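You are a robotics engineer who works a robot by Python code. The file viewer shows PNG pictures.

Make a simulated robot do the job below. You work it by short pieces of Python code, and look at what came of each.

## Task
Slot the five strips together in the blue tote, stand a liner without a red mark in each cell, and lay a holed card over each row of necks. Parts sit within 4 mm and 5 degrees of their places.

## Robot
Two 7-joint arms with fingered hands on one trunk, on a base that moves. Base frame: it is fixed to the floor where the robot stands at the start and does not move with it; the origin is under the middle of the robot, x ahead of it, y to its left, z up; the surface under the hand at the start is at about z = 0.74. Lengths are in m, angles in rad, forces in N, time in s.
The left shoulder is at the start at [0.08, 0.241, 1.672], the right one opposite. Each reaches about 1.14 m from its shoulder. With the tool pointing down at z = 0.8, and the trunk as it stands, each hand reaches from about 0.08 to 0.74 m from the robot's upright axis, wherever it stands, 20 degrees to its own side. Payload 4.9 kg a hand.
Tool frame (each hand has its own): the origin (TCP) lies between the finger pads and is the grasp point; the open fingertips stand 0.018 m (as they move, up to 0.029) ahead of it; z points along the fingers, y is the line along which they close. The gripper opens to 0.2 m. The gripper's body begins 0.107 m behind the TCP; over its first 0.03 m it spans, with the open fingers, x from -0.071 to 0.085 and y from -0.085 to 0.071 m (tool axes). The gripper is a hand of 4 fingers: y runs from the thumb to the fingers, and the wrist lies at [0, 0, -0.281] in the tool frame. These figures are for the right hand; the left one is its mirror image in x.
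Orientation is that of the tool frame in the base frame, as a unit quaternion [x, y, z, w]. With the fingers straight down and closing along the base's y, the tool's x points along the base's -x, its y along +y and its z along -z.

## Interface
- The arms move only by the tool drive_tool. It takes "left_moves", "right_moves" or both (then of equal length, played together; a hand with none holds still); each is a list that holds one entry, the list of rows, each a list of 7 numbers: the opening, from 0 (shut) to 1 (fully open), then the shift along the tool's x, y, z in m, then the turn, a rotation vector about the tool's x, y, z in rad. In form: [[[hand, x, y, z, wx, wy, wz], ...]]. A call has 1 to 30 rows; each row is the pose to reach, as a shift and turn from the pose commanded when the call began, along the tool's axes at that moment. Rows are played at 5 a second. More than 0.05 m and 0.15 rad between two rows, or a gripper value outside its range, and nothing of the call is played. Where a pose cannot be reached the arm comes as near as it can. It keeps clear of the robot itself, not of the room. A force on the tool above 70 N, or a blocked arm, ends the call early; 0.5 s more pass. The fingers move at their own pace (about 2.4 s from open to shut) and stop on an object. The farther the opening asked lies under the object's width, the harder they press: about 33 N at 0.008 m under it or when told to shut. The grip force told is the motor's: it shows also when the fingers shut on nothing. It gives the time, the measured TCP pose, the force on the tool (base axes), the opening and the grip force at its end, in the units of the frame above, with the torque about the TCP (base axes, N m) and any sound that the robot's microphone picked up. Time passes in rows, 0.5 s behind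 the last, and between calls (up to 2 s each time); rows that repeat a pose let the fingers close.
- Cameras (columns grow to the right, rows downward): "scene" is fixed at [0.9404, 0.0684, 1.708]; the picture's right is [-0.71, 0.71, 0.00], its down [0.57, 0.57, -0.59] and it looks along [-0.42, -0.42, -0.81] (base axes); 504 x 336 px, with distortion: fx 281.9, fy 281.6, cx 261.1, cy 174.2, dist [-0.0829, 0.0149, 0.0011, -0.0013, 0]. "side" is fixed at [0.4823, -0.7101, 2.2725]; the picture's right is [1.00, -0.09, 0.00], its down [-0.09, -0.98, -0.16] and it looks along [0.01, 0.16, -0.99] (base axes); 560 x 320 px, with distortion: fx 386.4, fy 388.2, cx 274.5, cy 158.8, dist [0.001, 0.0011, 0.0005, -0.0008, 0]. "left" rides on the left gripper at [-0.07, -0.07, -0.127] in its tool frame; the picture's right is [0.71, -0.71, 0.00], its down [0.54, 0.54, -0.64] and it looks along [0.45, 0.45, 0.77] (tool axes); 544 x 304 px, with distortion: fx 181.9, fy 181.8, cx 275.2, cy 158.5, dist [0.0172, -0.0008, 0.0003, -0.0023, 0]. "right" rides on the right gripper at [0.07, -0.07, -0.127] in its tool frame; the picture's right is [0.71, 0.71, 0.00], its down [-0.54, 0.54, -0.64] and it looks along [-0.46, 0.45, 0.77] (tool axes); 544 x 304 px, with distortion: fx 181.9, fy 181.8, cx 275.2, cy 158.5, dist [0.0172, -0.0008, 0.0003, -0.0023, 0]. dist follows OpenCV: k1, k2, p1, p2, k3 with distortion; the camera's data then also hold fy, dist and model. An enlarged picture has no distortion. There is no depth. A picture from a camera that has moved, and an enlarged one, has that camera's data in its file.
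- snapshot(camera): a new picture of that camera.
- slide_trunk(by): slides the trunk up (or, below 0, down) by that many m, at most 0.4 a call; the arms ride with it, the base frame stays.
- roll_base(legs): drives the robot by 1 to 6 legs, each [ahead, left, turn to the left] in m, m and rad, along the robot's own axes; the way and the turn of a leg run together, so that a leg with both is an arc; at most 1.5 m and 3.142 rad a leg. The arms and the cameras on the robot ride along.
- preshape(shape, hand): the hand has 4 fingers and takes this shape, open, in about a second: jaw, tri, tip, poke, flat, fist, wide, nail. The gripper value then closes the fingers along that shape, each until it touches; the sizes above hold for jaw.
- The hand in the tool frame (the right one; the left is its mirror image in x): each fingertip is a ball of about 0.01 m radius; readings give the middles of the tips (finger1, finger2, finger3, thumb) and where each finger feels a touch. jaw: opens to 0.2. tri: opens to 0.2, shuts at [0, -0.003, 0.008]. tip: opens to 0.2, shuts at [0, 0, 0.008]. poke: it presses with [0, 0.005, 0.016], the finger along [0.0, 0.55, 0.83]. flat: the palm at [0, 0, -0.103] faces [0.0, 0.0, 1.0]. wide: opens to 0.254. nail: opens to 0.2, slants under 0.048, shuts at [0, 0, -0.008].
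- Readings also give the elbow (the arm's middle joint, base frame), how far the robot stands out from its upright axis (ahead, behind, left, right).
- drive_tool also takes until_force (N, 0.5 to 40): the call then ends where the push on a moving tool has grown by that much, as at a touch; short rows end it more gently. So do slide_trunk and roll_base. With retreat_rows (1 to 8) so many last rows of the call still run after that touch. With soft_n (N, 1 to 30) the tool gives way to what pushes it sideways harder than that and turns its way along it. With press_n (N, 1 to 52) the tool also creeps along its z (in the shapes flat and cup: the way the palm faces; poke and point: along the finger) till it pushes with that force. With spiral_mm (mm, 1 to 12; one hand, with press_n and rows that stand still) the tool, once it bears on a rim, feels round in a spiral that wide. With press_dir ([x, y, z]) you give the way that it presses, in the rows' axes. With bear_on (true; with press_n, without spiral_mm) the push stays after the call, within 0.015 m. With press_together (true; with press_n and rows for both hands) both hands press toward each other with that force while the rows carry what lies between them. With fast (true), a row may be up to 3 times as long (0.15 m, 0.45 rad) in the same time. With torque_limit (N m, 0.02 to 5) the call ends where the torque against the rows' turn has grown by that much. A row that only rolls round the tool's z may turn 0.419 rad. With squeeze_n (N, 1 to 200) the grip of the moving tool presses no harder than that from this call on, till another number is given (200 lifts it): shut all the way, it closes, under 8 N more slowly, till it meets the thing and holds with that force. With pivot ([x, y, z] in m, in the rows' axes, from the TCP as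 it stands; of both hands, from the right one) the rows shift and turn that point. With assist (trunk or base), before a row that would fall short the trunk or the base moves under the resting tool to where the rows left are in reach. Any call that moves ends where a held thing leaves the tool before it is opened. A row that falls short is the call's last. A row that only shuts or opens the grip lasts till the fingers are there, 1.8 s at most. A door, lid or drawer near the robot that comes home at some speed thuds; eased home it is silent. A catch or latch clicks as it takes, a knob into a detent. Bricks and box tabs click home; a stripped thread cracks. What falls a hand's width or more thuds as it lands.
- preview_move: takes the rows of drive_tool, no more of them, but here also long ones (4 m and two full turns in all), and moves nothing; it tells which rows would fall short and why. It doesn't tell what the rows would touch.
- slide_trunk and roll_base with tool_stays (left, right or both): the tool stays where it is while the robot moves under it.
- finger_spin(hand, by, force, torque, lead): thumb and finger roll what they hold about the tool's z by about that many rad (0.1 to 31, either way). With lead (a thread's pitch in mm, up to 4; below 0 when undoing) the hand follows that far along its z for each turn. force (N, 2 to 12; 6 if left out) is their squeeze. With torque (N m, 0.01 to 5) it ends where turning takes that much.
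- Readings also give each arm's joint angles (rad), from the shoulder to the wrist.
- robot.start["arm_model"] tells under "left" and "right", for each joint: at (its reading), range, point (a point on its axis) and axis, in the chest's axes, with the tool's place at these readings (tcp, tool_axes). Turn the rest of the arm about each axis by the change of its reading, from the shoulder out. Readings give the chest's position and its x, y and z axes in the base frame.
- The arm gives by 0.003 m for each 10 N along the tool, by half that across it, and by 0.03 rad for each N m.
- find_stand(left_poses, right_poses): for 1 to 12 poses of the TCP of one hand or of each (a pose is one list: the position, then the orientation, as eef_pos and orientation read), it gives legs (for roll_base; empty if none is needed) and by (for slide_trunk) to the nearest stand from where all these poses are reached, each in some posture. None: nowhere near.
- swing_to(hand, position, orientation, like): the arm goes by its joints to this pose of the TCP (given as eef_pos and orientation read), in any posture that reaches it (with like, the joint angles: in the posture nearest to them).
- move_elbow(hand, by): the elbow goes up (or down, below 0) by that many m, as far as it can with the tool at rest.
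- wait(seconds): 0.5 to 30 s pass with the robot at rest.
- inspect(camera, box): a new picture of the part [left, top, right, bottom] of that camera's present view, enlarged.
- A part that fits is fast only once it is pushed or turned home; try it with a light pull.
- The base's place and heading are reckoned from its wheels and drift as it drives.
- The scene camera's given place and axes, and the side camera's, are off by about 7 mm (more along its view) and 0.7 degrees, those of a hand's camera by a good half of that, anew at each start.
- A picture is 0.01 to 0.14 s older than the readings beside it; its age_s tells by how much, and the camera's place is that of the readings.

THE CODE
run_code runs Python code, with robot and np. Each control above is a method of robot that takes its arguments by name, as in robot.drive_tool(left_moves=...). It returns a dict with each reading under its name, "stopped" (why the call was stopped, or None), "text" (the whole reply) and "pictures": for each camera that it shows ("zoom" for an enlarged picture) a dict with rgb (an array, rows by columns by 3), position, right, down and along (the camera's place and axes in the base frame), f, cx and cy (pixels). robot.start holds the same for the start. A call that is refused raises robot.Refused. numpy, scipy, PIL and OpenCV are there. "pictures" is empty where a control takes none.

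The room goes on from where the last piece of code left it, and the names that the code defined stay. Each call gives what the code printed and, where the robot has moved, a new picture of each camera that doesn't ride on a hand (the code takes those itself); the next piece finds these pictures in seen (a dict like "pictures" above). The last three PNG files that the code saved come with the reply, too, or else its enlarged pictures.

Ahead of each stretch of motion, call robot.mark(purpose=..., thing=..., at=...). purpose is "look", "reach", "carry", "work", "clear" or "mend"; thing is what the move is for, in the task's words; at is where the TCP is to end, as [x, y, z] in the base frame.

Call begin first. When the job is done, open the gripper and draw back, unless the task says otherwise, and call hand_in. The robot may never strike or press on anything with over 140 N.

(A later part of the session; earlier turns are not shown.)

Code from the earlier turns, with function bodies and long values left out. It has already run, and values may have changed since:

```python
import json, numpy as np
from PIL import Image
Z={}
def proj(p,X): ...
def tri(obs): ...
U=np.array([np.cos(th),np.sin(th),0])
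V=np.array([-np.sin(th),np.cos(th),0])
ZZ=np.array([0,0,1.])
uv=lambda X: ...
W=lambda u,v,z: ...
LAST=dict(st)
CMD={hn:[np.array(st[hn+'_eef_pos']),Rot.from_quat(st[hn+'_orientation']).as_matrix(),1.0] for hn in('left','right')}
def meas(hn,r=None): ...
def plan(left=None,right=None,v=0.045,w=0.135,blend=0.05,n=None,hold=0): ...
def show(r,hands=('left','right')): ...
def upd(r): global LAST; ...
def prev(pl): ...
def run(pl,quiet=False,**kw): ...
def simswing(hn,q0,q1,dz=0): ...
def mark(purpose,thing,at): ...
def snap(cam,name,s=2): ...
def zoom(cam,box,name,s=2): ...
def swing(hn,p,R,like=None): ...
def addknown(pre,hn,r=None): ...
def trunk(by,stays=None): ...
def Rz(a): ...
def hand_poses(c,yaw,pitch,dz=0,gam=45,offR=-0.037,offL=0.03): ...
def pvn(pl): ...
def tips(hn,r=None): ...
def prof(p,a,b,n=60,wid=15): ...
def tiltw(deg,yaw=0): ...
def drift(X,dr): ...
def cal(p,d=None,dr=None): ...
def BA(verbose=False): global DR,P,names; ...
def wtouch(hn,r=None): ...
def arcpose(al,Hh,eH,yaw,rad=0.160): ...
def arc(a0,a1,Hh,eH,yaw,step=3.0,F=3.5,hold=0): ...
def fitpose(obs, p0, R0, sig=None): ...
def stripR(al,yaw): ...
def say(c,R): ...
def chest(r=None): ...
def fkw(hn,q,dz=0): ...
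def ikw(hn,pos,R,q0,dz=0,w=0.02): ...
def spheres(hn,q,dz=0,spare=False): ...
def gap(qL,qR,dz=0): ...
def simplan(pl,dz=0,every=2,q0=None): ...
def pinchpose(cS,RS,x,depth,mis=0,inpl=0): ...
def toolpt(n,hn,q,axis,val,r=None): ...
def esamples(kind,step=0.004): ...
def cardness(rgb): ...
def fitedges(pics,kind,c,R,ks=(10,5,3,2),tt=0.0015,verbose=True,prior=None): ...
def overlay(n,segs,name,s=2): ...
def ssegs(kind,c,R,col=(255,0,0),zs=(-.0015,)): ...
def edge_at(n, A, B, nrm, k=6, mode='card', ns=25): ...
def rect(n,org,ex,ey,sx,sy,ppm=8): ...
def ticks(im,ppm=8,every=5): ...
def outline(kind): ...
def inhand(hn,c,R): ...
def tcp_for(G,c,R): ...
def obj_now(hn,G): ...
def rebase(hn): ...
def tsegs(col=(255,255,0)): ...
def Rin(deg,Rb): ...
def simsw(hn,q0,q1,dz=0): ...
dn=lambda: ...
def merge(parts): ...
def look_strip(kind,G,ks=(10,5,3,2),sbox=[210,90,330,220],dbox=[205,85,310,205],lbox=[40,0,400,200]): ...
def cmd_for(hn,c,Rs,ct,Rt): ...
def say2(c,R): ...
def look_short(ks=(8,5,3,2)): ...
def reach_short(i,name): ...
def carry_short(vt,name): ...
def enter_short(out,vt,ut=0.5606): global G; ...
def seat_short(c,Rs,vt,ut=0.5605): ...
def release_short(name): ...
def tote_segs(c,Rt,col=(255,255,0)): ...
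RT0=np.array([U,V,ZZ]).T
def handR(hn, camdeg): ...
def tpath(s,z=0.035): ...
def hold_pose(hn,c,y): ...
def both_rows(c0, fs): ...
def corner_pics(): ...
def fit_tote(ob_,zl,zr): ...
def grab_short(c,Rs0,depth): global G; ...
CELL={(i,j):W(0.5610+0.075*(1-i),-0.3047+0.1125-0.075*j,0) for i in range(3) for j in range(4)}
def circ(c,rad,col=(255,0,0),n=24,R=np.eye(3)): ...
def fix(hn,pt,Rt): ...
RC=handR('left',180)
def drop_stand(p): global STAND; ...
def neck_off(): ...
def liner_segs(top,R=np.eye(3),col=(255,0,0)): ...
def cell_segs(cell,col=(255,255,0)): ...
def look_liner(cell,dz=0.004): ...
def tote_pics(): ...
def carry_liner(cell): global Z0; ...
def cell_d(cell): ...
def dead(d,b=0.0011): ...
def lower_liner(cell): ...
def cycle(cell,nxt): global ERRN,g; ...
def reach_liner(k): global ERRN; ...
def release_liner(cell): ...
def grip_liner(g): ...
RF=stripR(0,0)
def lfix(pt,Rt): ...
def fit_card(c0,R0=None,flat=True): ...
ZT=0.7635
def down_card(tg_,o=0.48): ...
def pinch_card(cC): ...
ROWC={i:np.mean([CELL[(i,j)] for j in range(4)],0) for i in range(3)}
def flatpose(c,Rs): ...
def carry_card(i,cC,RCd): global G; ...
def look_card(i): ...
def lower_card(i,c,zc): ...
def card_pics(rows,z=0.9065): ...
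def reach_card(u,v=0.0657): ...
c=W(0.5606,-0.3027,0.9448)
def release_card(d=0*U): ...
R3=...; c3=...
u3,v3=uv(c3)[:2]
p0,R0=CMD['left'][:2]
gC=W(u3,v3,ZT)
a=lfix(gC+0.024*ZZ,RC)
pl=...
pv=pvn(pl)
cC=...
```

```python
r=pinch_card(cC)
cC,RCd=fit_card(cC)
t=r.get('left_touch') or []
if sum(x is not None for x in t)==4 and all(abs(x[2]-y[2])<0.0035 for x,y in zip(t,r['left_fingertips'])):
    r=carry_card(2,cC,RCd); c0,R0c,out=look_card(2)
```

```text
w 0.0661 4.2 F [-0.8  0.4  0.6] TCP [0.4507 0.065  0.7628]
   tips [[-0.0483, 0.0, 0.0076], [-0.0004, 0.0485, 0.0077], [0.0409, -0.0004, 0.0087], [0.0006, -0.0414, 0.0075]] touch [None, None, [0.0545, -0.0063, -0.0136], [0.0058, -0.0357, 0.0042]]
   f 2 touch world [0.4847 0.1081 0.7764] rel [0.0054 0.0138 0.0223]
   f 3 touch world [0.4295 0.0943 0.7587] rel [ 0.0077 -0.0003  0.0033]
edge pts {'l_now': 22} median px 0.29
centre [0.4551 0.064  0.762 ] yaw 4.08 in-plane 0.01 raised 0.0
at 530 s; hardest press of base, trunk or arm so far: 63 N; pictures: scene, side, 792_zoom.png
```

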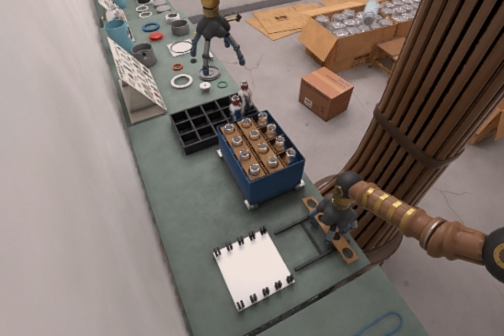

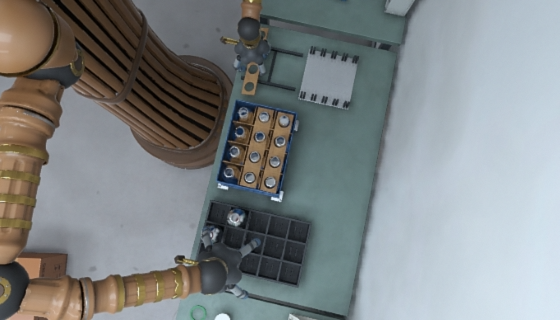

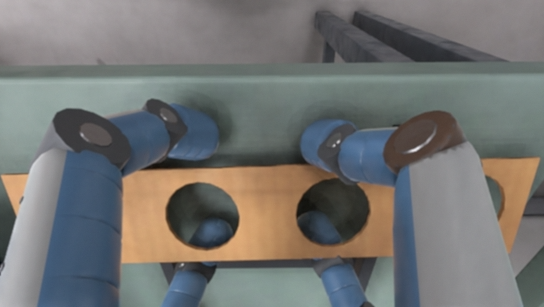

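```python
p0,R0=CMD['left'][:2]; mark('mend','holed card',p0+0.001*ZZ)
r=run({'left':[[p0,R0,o] for o in (0.36,0.39,0.42,0.45,0.48,0.50,0.51)]}); tips('left')
cC,RCd=fit_card(W(0.451,0.065,0.757)); overlay('l_now',ssegs('card',cC,RCd),'l_now')
zoom('scene',[295,185,375,275],'s_now',2);
```

```text
t 532.7 stopped None chest z 1.5208
  left uvz [0.4508 0.0651 0.7628] err [0.0001 0.     0.    ] rot [0. 0. 0.] F [0.3 0.4 0.2] M [ 0.01 -0.01  0.05] w 0.1022 g 0.1 
     q [0.883, 0.997, -2.428, 1.887, 0.654, -1.121, 0.712] elbow [0.3926 0.4181 1.2538]
  | left_mean force: [-0.09, -0.18, 0.13]
  | right_mean force: [-0.04, -0.12, -0.24]
  | left joints allow a turn about the tool's z of: [4.014, -2.967]
  | hardest press of base, trunk or arm so far: 63 N
  | stops so far: 1, the hardest at 101 N
   tips [[-0.0596, -0.0006, 0.0083], [-0.0001, 0.0607, 0.0084], [0.06, 0.0004, 0.0082], [-0.0002, -0.0606, 0.008]] touch None
edge pts {'l_now': 116} median px 0.3
centre [0.4536 0.0665 0.7564] yaw 0.55 in-plane -0.0 raised 1.07
at 533 s; hardest press of base, trunk or arm so far: 63 N; pictures: scene, side, l_now.png, s_now.png
```

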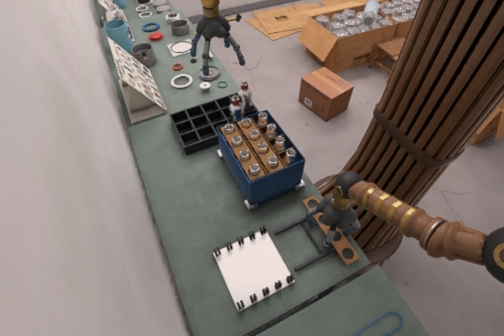

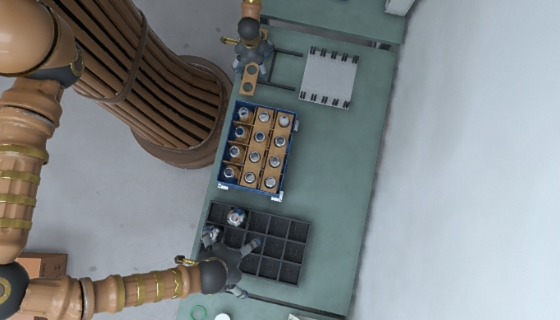

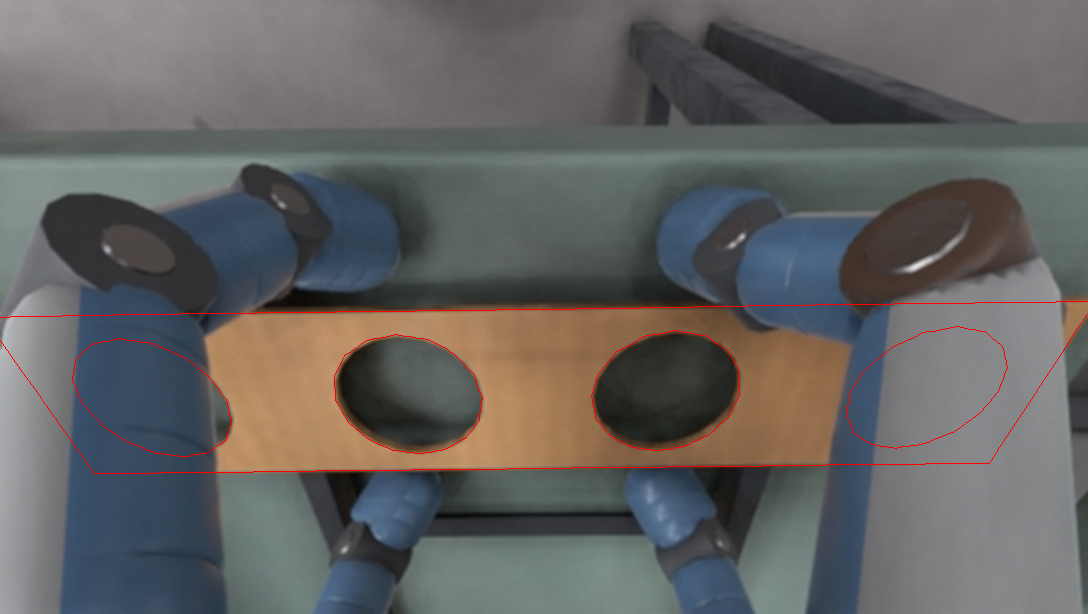

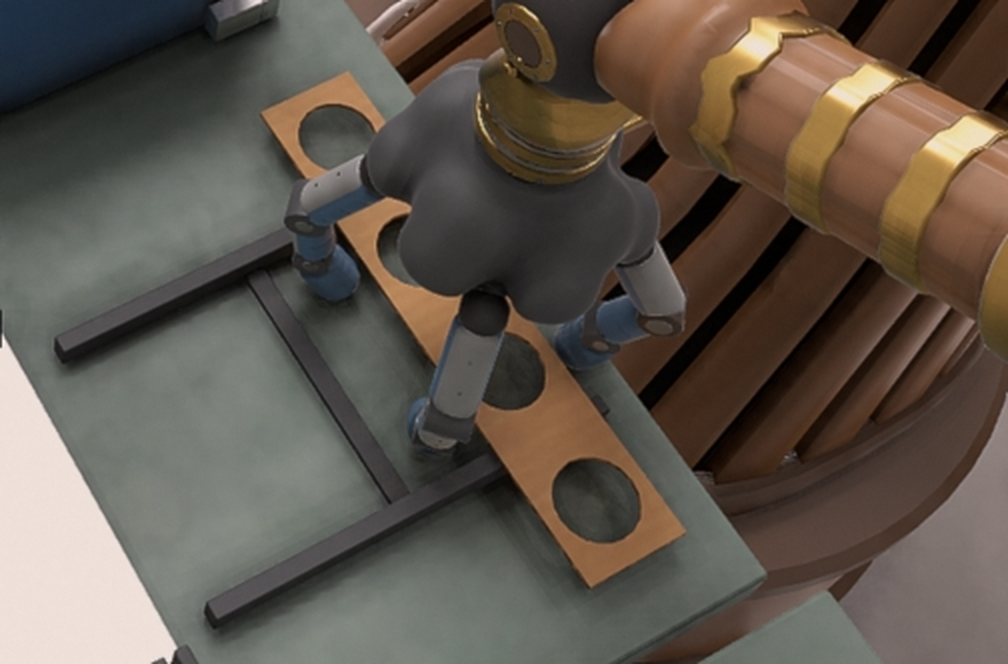

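```python
p0,R0=CMD['left'][:2]; d=0.0018*U+0.0008*V+0.0021*ZZ; R1=Rz(np.radians(0.3))@R0
r=run({'left':[[p0+0.6*d,R1,0.50],[p0+d,R1,0.48]]},quiet=True); print(uv(meas('left')[0]))
z=meas('left')[0][2]; dz=0.7648-z if abs(0.7648-z)>0.0007 else 0
p0,R0=CMD['left'][:2]; p0=p0+dz*ZZ
r=run({'left':[[p0,R0,0.45],[p0,R0,0.0],[p0,R0,0.0]]},squeeze_n=7,quiet=True)
print('w',r['left_width'],r['left_grip_force'],'F',uv(r['left_ft_force']).round(1),'TCP',uv(meas('left')[0])); tips('left'); wtouch('left')
cC,RCd=fit_card(cC); overlay('l_now',ssegs('card',cC,RCd),'l_now')
```

```text
[0.4531 0.0665 0.7646]
w 0.0871 7.3 F [ 0.1 -1.1 -0.7] TCP [0.4528 0.0664 0.7645]
   tips [[-0.0512, -0.0021, 0.0069], [0.0015, 0.0511, 0.0064], [0.0513, 0.0011, 0.0069], [0.0002, -0.0521, 0.0074]] touch [[-0.046, 0.0044, 0.0073], [-0.0054, 0.0461, 0.0079], [0.0462, -0.0046, 0.0074], [0.0052, -0.0462, 0.0073]]
   f 0 touch world [0.4235 0.0307 0.7572] rel [ 0.0083 -0.0009 -0.0004]
   f 1 touch world [0.4817 0.0301 0.7565] rel [-0.0084 -0.0014 -0.0015]
   f 2 touch world [0.4821 0.1024 0.7571] rel [-0.0076  0.0004 -0.0005]
   f 3 touch world [0.4237 0.1027 0.7573] rel [ 0.0077 -0.0006  0.0001]
edge pts {'l_now': 106} median px 0.43
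centre [0.454  0.0661 0.7562] yaw 0.03 in-plane -0.07 raised 0.8
at 535 s; hardest press of base, trunk or arm so far: 63 N; pictures: scene, side, l_now.png
```

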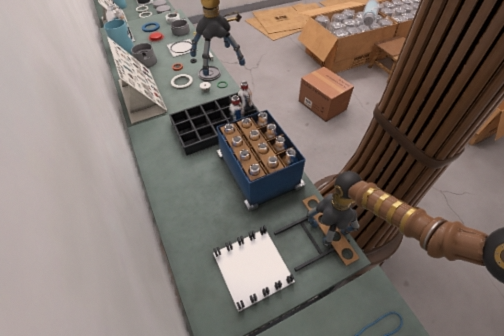

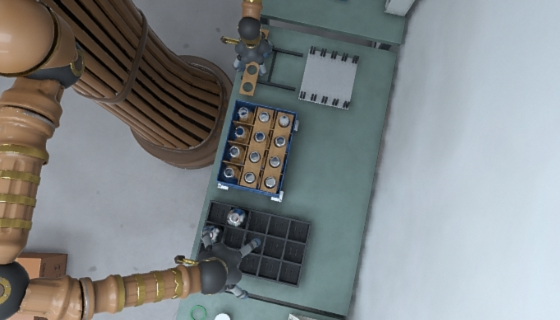

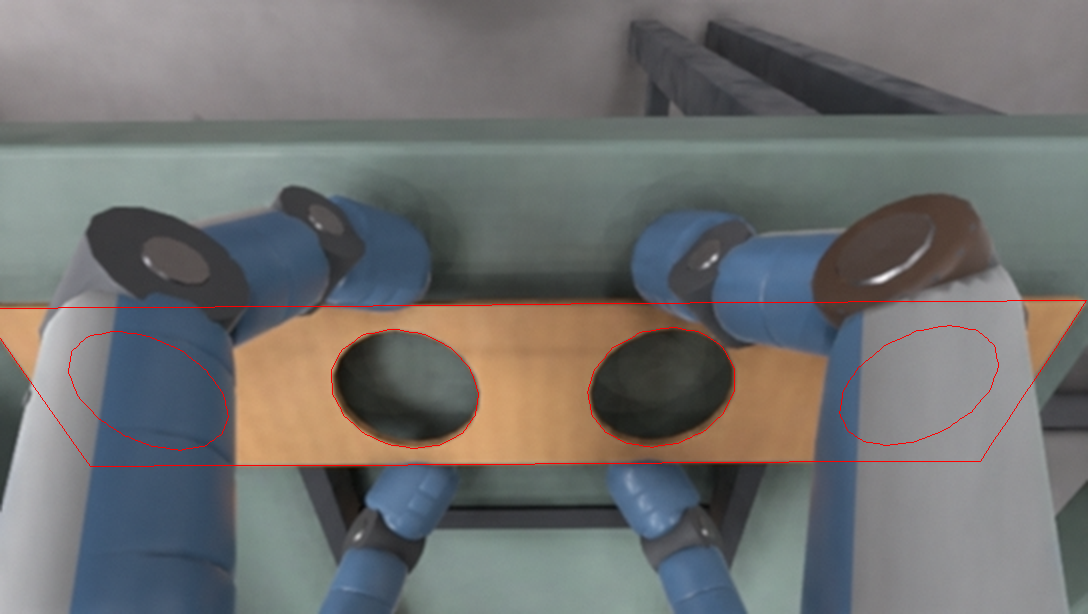

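```python
r=carry_card(2,cC,RCd); c0,R0c,out=look_card(2)
```

```text
20 every row is in reach
t 539.1 stopped None chest z 1.5229
  left uvz [ 0.484  -0.3042  0.9514] err [-0.0005  0.0008 -0.0013] rot [ 0.001  -0.0017 -0.0046] F [ 1.2 -0.9  0.2] M [ 0.    0.   -0.01] w 0.086 g 6.8 
     q [-0.031, 0.998, -1.689, 1.67, 0.986, -1.525, 0.965] elbow [0.5181 0.1075 1.2758]
  | left_touch: [[-0.046, 0.0054, 0.0072], [-0.0049, 0.0455, 0.0069], [0.046, -0.0048, 0.0085], [0.0056, -0.0469, 0.0082]]
  | left joints allow a turn about the tool's z of: [4.189, -2.618]
  | hardest press of base, trunk or arm so far: 63 N
  | stops so far: 1, the hardest at 101 N
   tips [[-0.0513, 0.0007, 0.007], [-0.0002, 0.0514, 0.0082], [0.0506, -0.0003, 0.0086], [-0.0001, -0.0519, 0.0077]] touch [[-0.046, 0.0054, 0.0072], [-0.0049, 0.0455, 0.0069], [0.046, -0.0048, 0.0085], [0.0056, -0.0469, 0.0082]]
kin centre [ 0.4852 -0.3045  0.9431] yaw 0.03 in-plane 0.06 raised 0.1
edge pts {'l_now': 48} median px 0.32
['l_now'] centre [ 0.4852 -0.3036  0.9446] yaw 0.07 in-plane -0.59 raised 0.09
edge pts {'l_now': 46, 'd_now': 42, 's_now': 139} median px 0.58
['l_now', 'd_now', 's_now'] centre [ 0.4852 -0.3037  0.9449] yaw 0.02 in-plane -0.55 raised 1.16
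at 539 s; hardest press of base, trunk or arm so far: 63 N; pictures: scene, side, l_now.png, d_now.png, s_now.png
```

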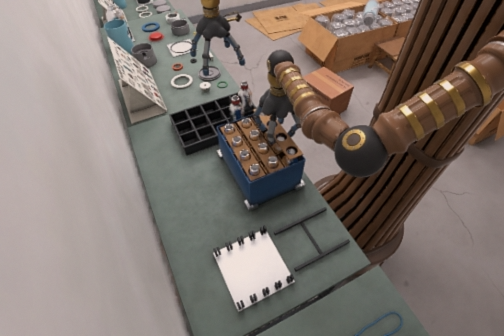

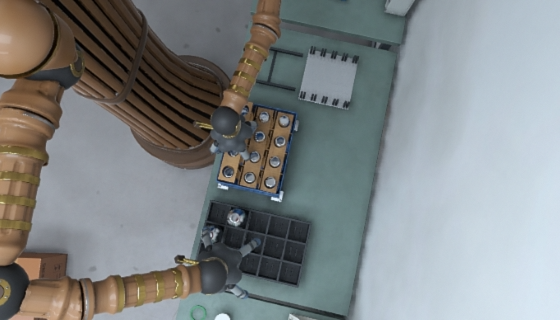

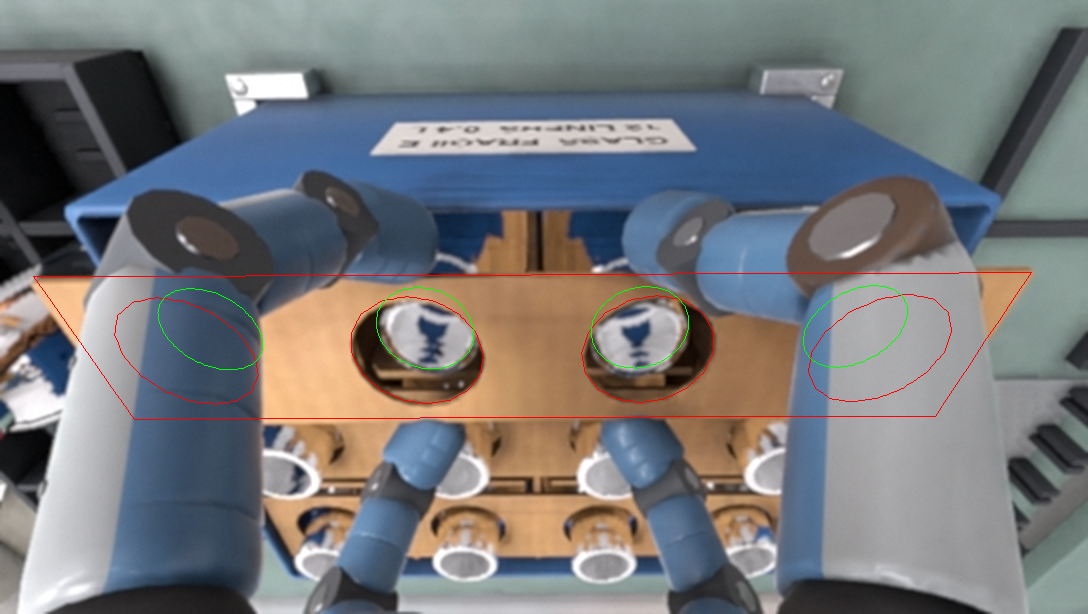

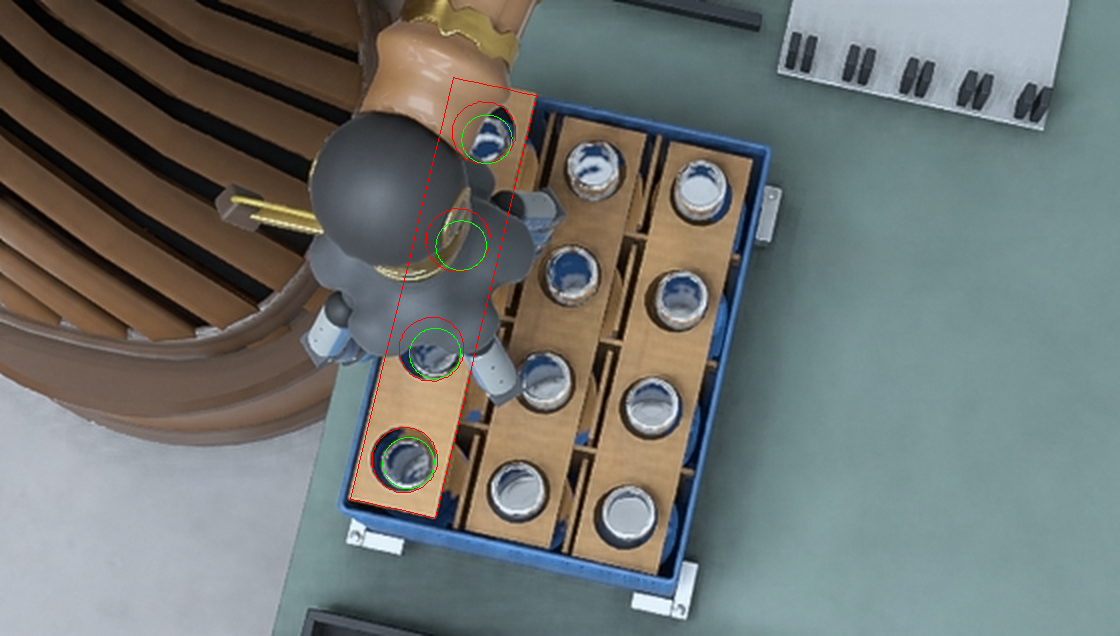

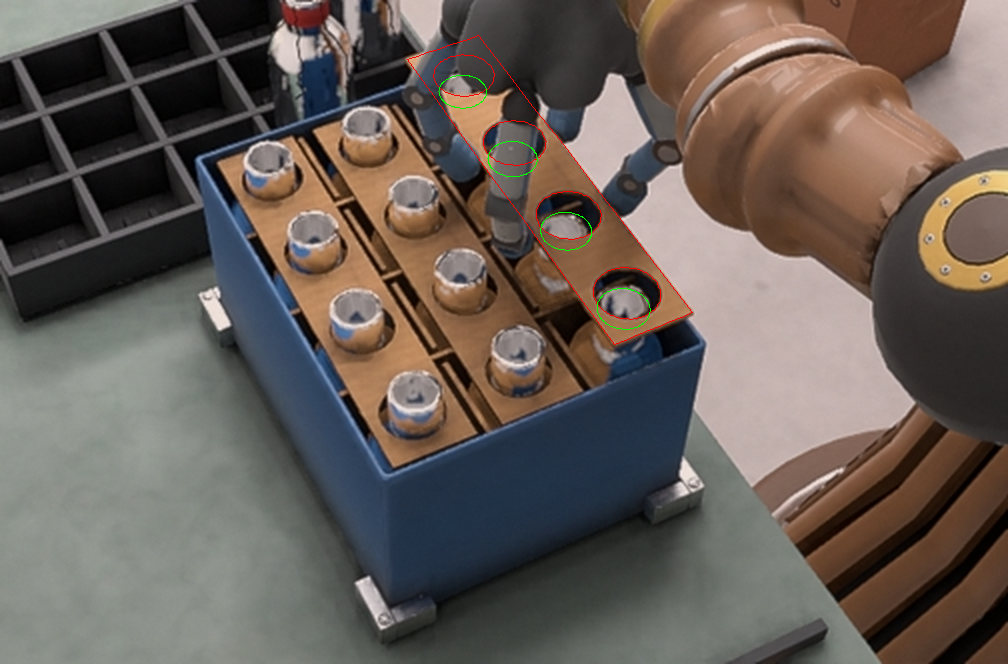

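```python
c=W(0.4852,-0.3039,0.9440); G=inhand('left',c,stripR(0,0.0))
r=lower_card(2,c,0.9260); c0,R0c,out=look_card(2)
```

```text
t 541.1 stopped None chest z 1.523
  left uvz [ 0.4848 -0.304   0.9344] err [ 0.0003  0.0009 -0.0003] rot [-0.001   0.0017 -0.0046] F [-0.7  0.3  2. ] M [-0.07  0.11 -0.04] w 0.0861 g 7.2 
     q [-0.028, 0.979, -1.702, 1.646, 0.969, -1.503, 0.949] elbow [0.5161 0.1097 1.269 ]
  | left_touch: [[-0.0475, 0.0015, 0.0113], [-0.0051, 0.0462, 0.0069], [0.0455, -0.0047, 0.0069], [0.005, -0.0474, 0.0086]]
  | left joints allow a turn about the tool's z of: [4.189, -2.618]
  | hardest press of base, trunk or arm so far: 63 N
  | stops so far: 1, the hardest at 101 N
   tips [[-0.0508, -0.0013, 0.0073], [0.0007, 0.0517, 0.007], [0.0514, -0.0005, 0.0072], [-0.0001, -0.0519, 0.0077]] touch [[-0.0475, 0.0015, 0.0113], [-0.0051, 0.0462, 0.0069], [0.0455, -0.0047, 0.0069], [0.005, -0.0474, 0.0086]]
kin centre [ 0.486  -0.3038  0.927 ] yaw 0.0 in-plane -0.12 raised -0.2
edge pts {'l_now': 60} median px 0.53
['l_now'] centre [ 0.4862 -0.3028  0.9286] yaw -0.16 in-plane -1.2 raised 0.18
edge pts {'l_now': 61, 'd_now': 35, 's_now': 140} median px 0.7
['l_now', 'd_now', 's_now'] centre [ 0.4861 -0.3041  0.9286] yaw 0.17 in-plane -0.68 raised 0.14
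at 541 s; hardest press of base, trunk or arm so far: 63 N; pictures: scene, side, l_now.png, d_now.png, s_now.png
```

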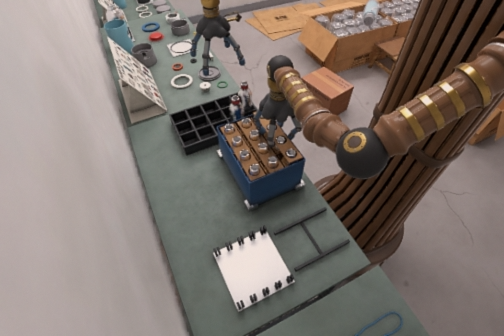

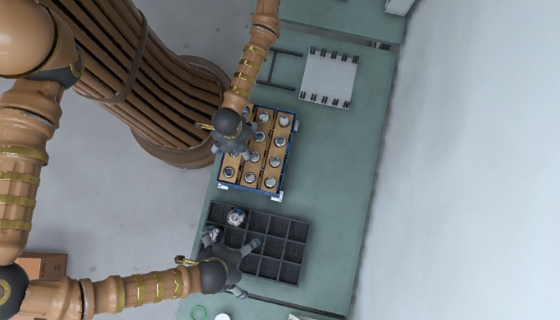

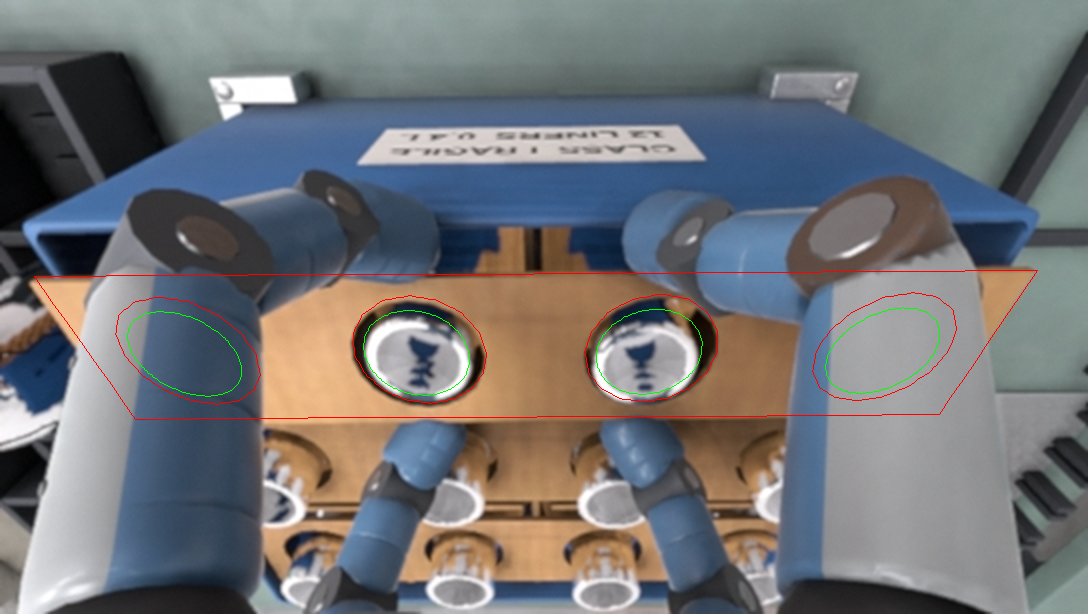

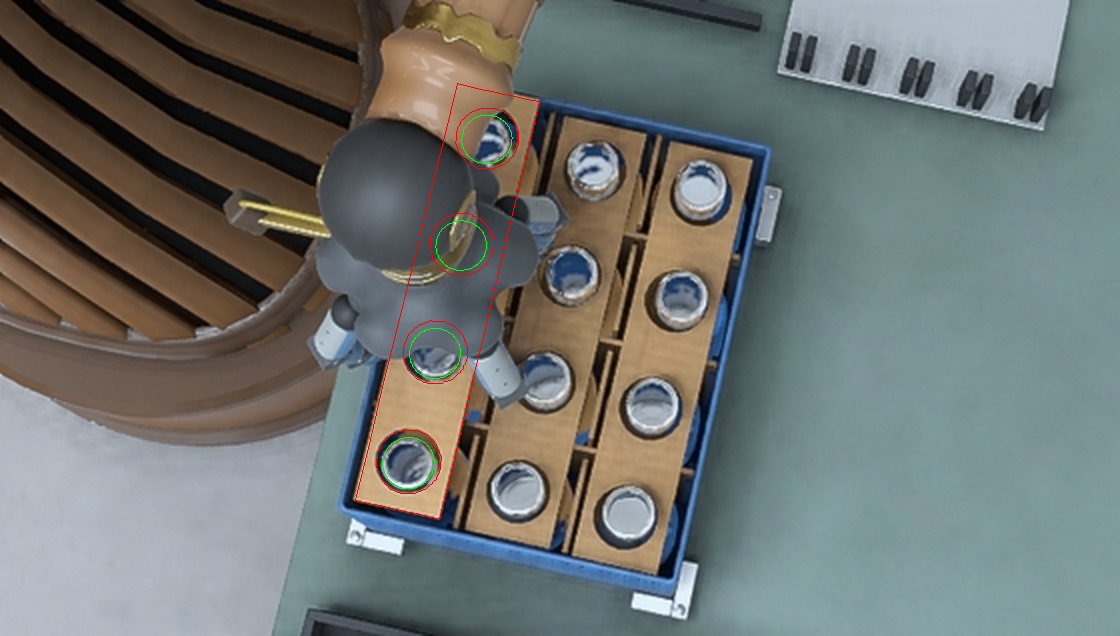

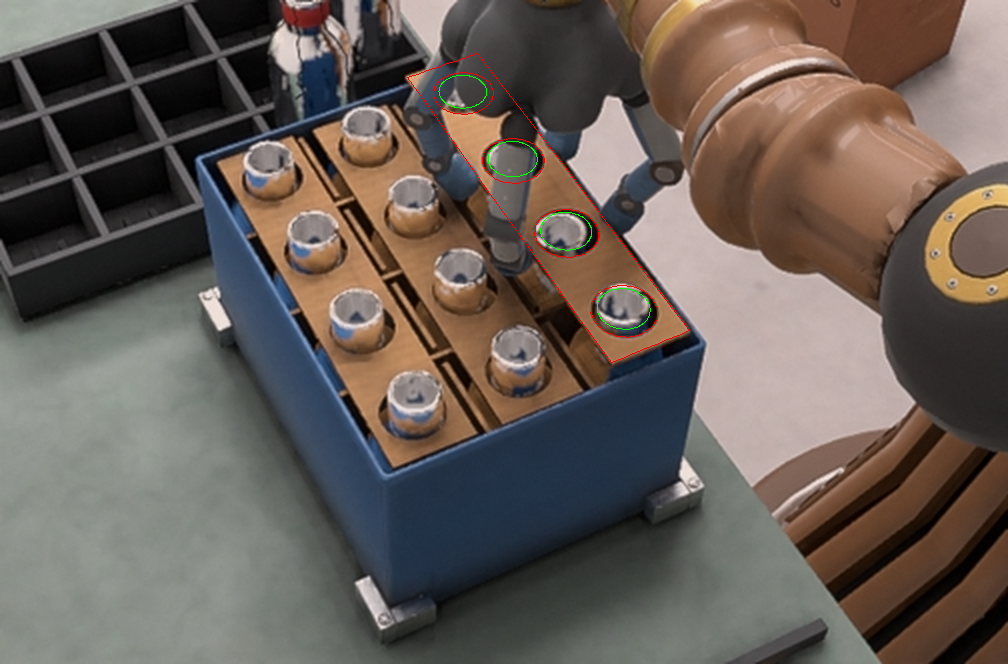

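```python
r=release_card(); card_pics([0,1,2])
```

```text
t 542.8 stopped None chest z 1.5229
  left uvz [ 0.4842 -0.3037  0.9372] err [-0.0004  0.0012 -0.0005] rot [-0.     -0.     -0.0046] F [-0.4 -0.4 -0.3] M [-0.03  0.02  0.01] w 0.096 g 0.1 
     q [-0.028, 0.981, -1.7, 1.653, 0.969, -1.508, 0.953] elbow [0.5161 0.1097 1.269 ]
  | left joints allow a turn about the tool's z of: [4.189, -2.618]
  | hardest press of base, trunk or arm so far: 63 N
  | stops so far: 1, the hardest at 101 N
   tips [[-0.0572, -0.0019, 0.0082], [0.0009, 0.0567, 0.0083], [0.0557, 0.0002, 0.0064], [-0.0003, -0.057, 0.0078]] touch None
at 543 s; hardest press of base, trunk or arm so far: 63 N; pictures: scene, side, l_now.png, d_now.png, s_now.png
```

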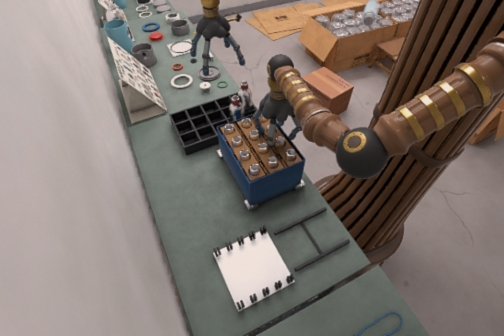

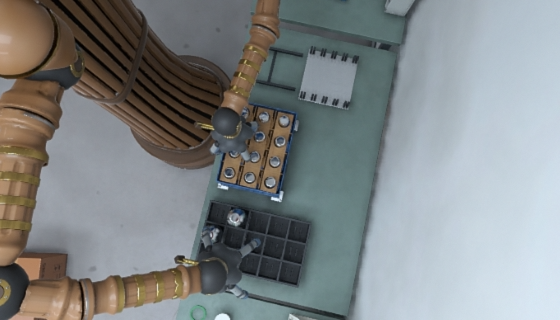

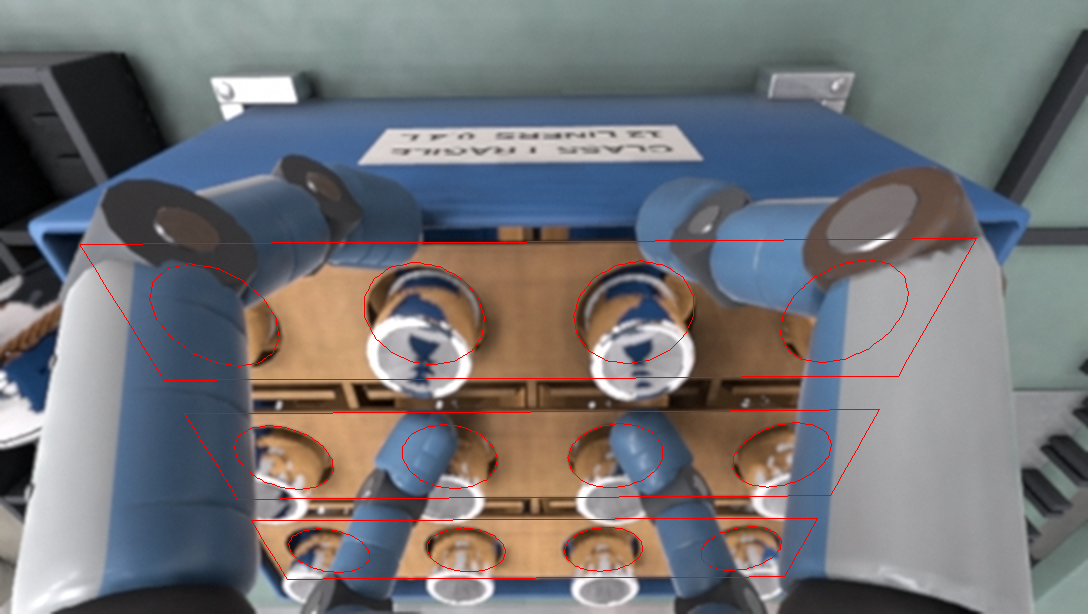

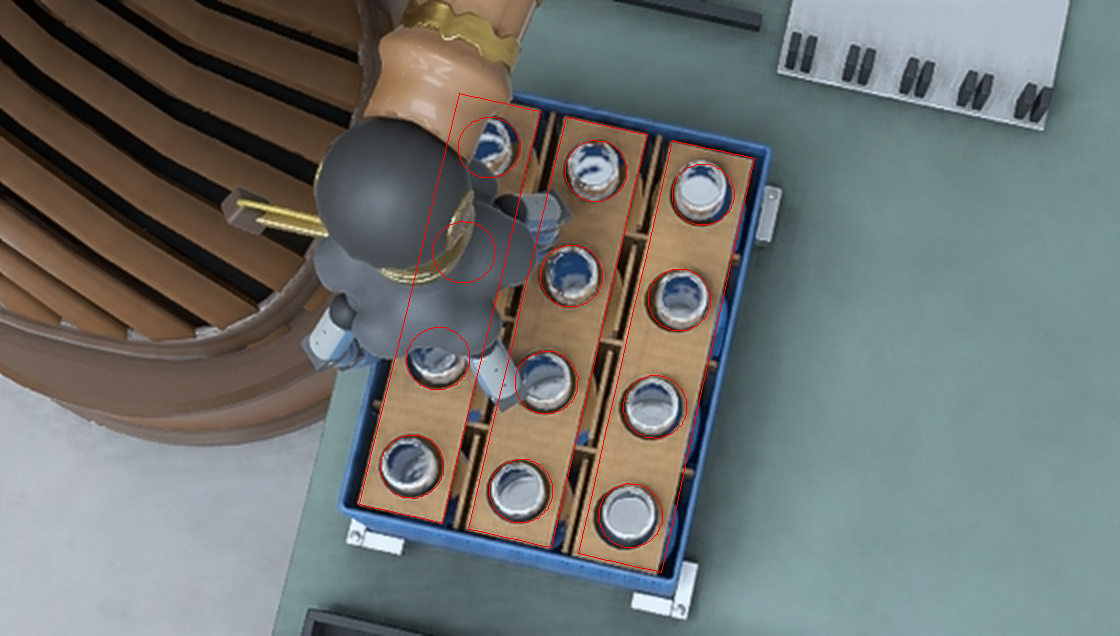

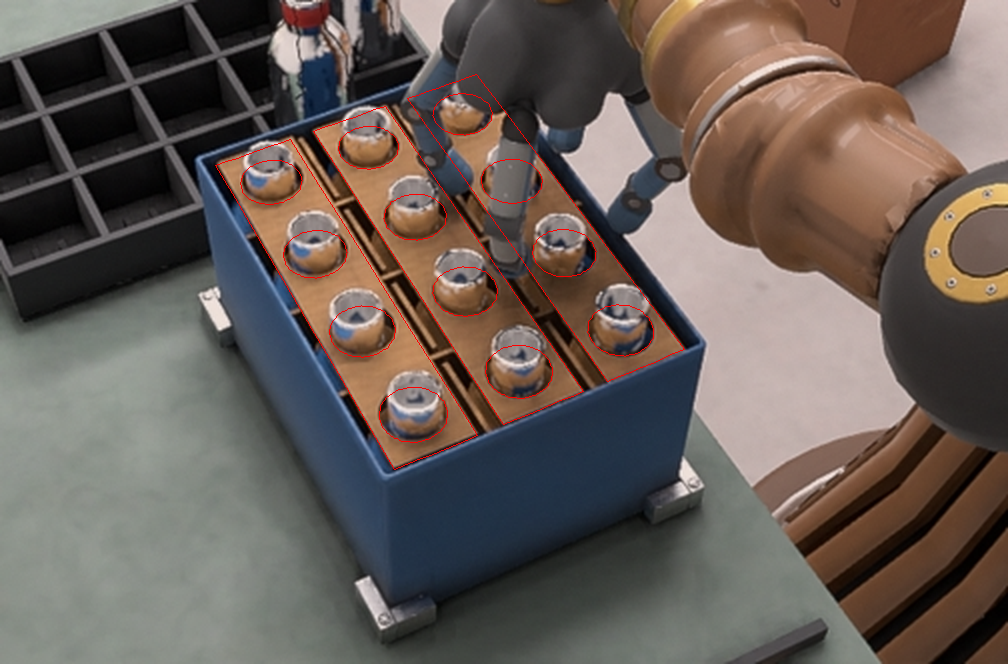

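```python
p0,R0=CMD['left'][:2]; e_=W(0.50,0.12,1.08); mark('clear','holed card',e_)
pl=plan(left=[(p0+0.075*ZZ,R0,0.5),(e_,R0,1.0)],v=0.035,blend=0.03); print(pvn(pl))
r=run(pl)
zoom('side',[212,93,304,203],'d_fin',0); zoom('scene',[212,104,312,210],'s_fin',0)
for i in range(3):
    c,Rs=fitedges(['d_fin','s_fin'],'card',ROWC[i]+0.9065*ZZ,RF,ks=(3,2)); print('card',i,'off mm',(uv(c-ROWC[i])*1000).round(1),end=' '); say(c,Rs)
for n in ('d_fin','s_fin'): overlay(n,sum([ssegs('card',ROWC[i]+0.9065*ZZ,RF) for i in range(3)],[])+sum([circ(CELL[c]+0.9295*ZZ,0.017,(0,255,0)) for c in CELL],[])+tote_segs(W(0.561,-0.3047,0.7396),RT0)[:8],n)
zoom('scene',[165,70,265,160],'s_cr',2);
```

```text
every row is in reach
t 546.7 stopped None chest z 1.5215
  left uvz [0.5017 0.1195 1.0792] err [ 0.0017 -0.0005 -0.0008] rot [-0.0017 -0.001  -0.0046] F [-0.2  0.  -0.4] M [ 0.01 -0.03  0.03] w 0.1898 g 0.0 
     q [1.082, 1.292, -1.916, 2.407, 1.127, -1.555, 0.59] elbow [0.3766 0.5197 1.3836]
  | left joints allow a turn about the tool's z of: [4.014, -2.618]
  | hardest press of base, trunk or arm so far: 63 N
  | stops so far: 1, the hardest at 101 N
edge pts {'d_fin': 138, 's_fin': 96} median px 0.62
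card 0 off mm [ -1.3  -0.6 906.7] centre [ 0.6347 -0.3053  0.9067] yaw -0.54 in-plane 0.9 raised -19.65
edge pts {'d_fin': 71, 's_fin': 34} median px 0.28
card 1 off mm [  1.2   0.  910.8] centre [ 0.5622 -0.3047  0.9108] yaw 0.76 in-plane -0.59 raised 0.15
edge pts {'d_fin': 101, 's_fin': 94} median px 0.19
card 2 off mm [ -0.7   0.7 910.5] centre [ 0.4853 -0.304   0.9105] yaw 0.08 in-plane -0.18 raised 1.34
at 547 s; hardest press of base, trunk or arm so far: 63 N; pictures: scene, side, d_fin.png, s_fin.png, s_cr.png
```

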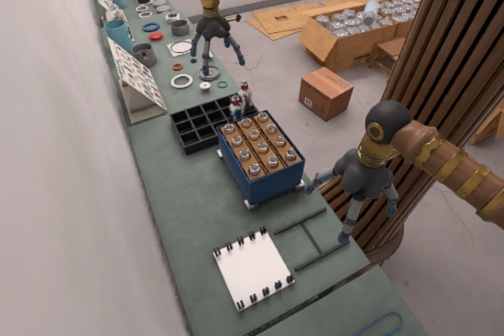

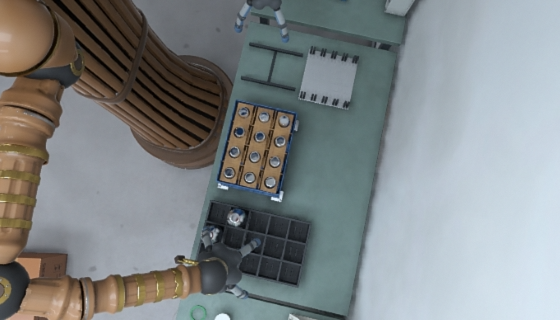

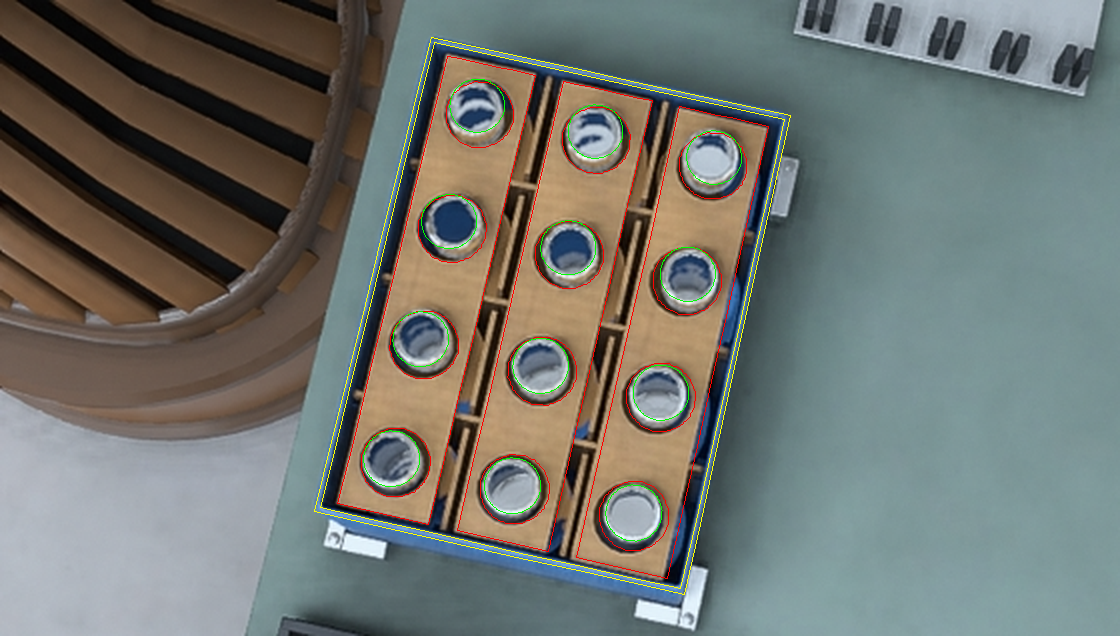

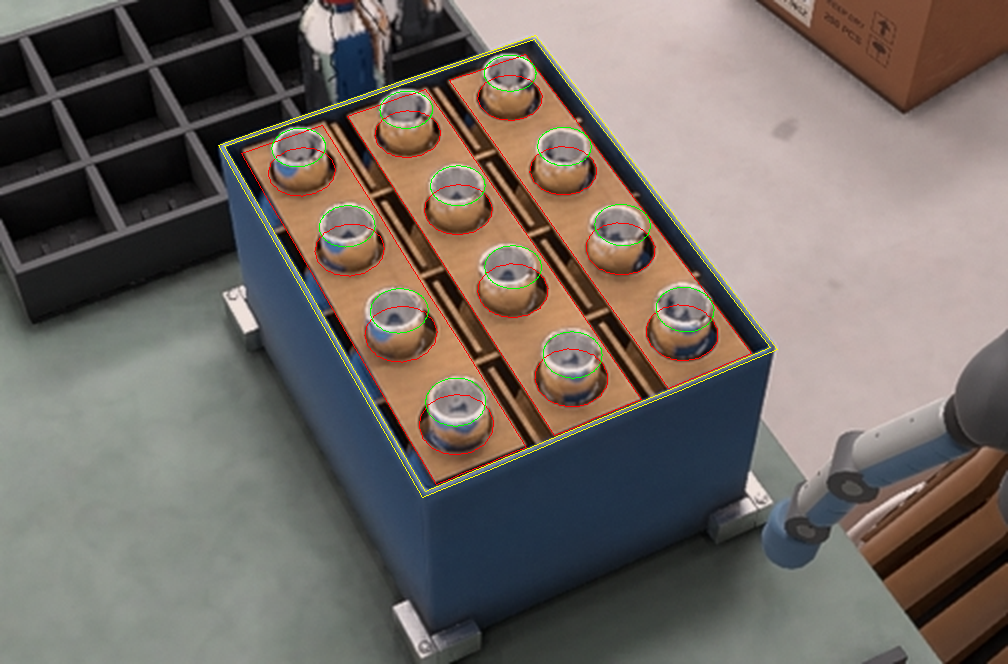

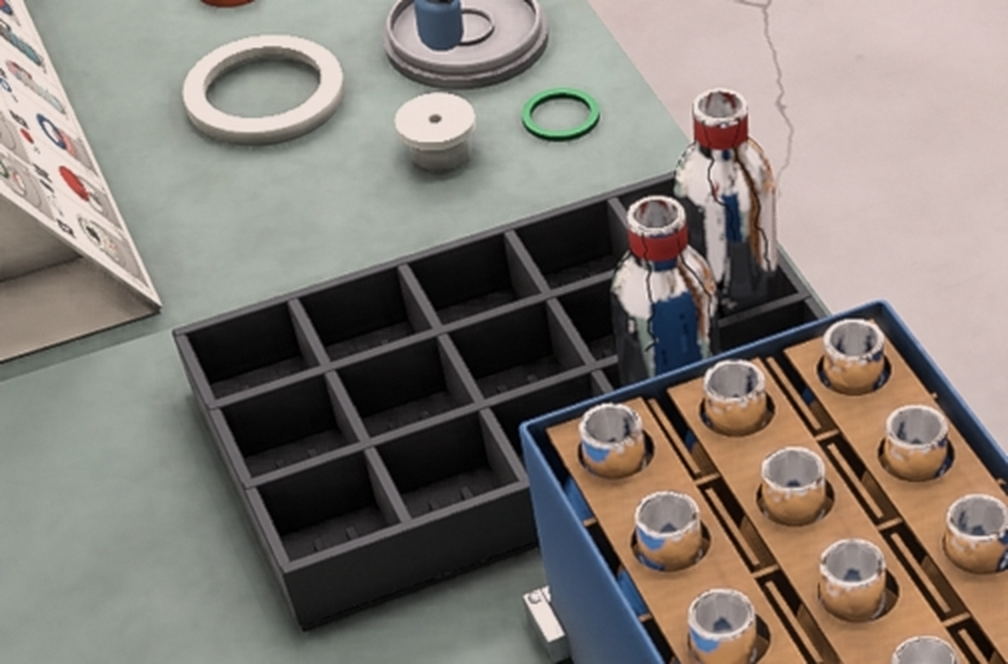

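```python
def corner_sheet(i):
    ims=[]; pts=[]
    for cam in ('side','scene'):
        q=cal(snap(cam,'tmp',0)); row=[]
        for sv in (1,-1):
            X=ROWC[i]+0.9065*ZZ+sv*0.13*V; x,y=proj(q,X)[0]; nm=f'e_{cam}_{sv}'
            zoom(cam,[x-20,y-12,x+20,y+12],nm,0); row.append(np.array(Image.fromarray(Z[nm]['rgb']).crop((0,0,560,332))))
            pts.append((nm,[proj(cal(Z[nm]),ROWC[i]+0.908*ZZ+sv*0.145*V+su*0.0285*U)[0].round(0) for su in (1,-1)]))
        ims.append(np.hstack(row))
    Image.fromarray(np.vstack(ims)).save(f'ends{i}.png'); print(pts)
corner_sheet(0)
```

```text
[('e_side_1', [array([398., 130.]), array([196.,  86.])]), ('e_side_-1', [array([381., 238.]), array([172., 191.])]), ('e_scene_1', [array([190., 246.]), array([373., 169.])]), ('e_scene_-1', [array([163., 169.]), array([326., 112.])])]
at 547 s; hardest press of base, trunk or arm so far: 63 N; pictures: ends0.png
```

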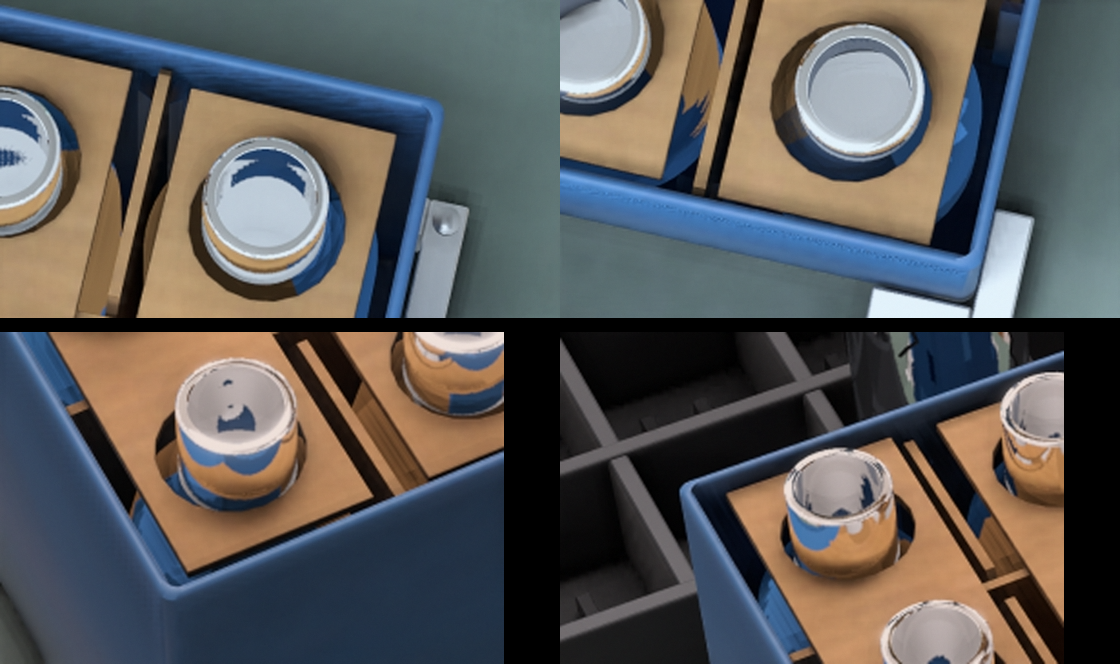

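```python
pr=[('1',(396,133),(188,573-332)),('1',(192,89),(373,497-332)),('-1',(930-560,243),(727-560,492-332)),('-1',(718-560,197),(892-560,438-332))]
Xs=[]
for s,a,b in pr:
    X,e=tri([(cal(Z['e_side_'+s]),a),(cal(Z['e_scene_'+s]),b)]); Xs.append(X); print(uv(X),np.round(e,4))
print('centre off mm',(uv(np.mean(Xs,0)-ROWC[0])*1000).round(1)); print('hands',LAST['left_width'],LAST['right_width'],LAST.get('left_touch'),LAST.get('right_touch'))
```

```text
[ 0.6644 -0.1609  0.9086] [0.0002 0.0002]
[ 0.6069 -0.161   0.9082] [0.0001 0.0001]
[ 0.662  -0.4518  0.9091] [0. 0.]
[ 0.6042 -0.4521  0.9073] [0. 0.]
centre off mm [ -1.6  -1.8 908.3]
hands 0.1898 0.1988 None None
at 547 s; hardest press of base, trunk or arm so far: 63 N; pictures: none, as the robot has not moved
```

Request:
hand_in()

```text
Handed in.
```

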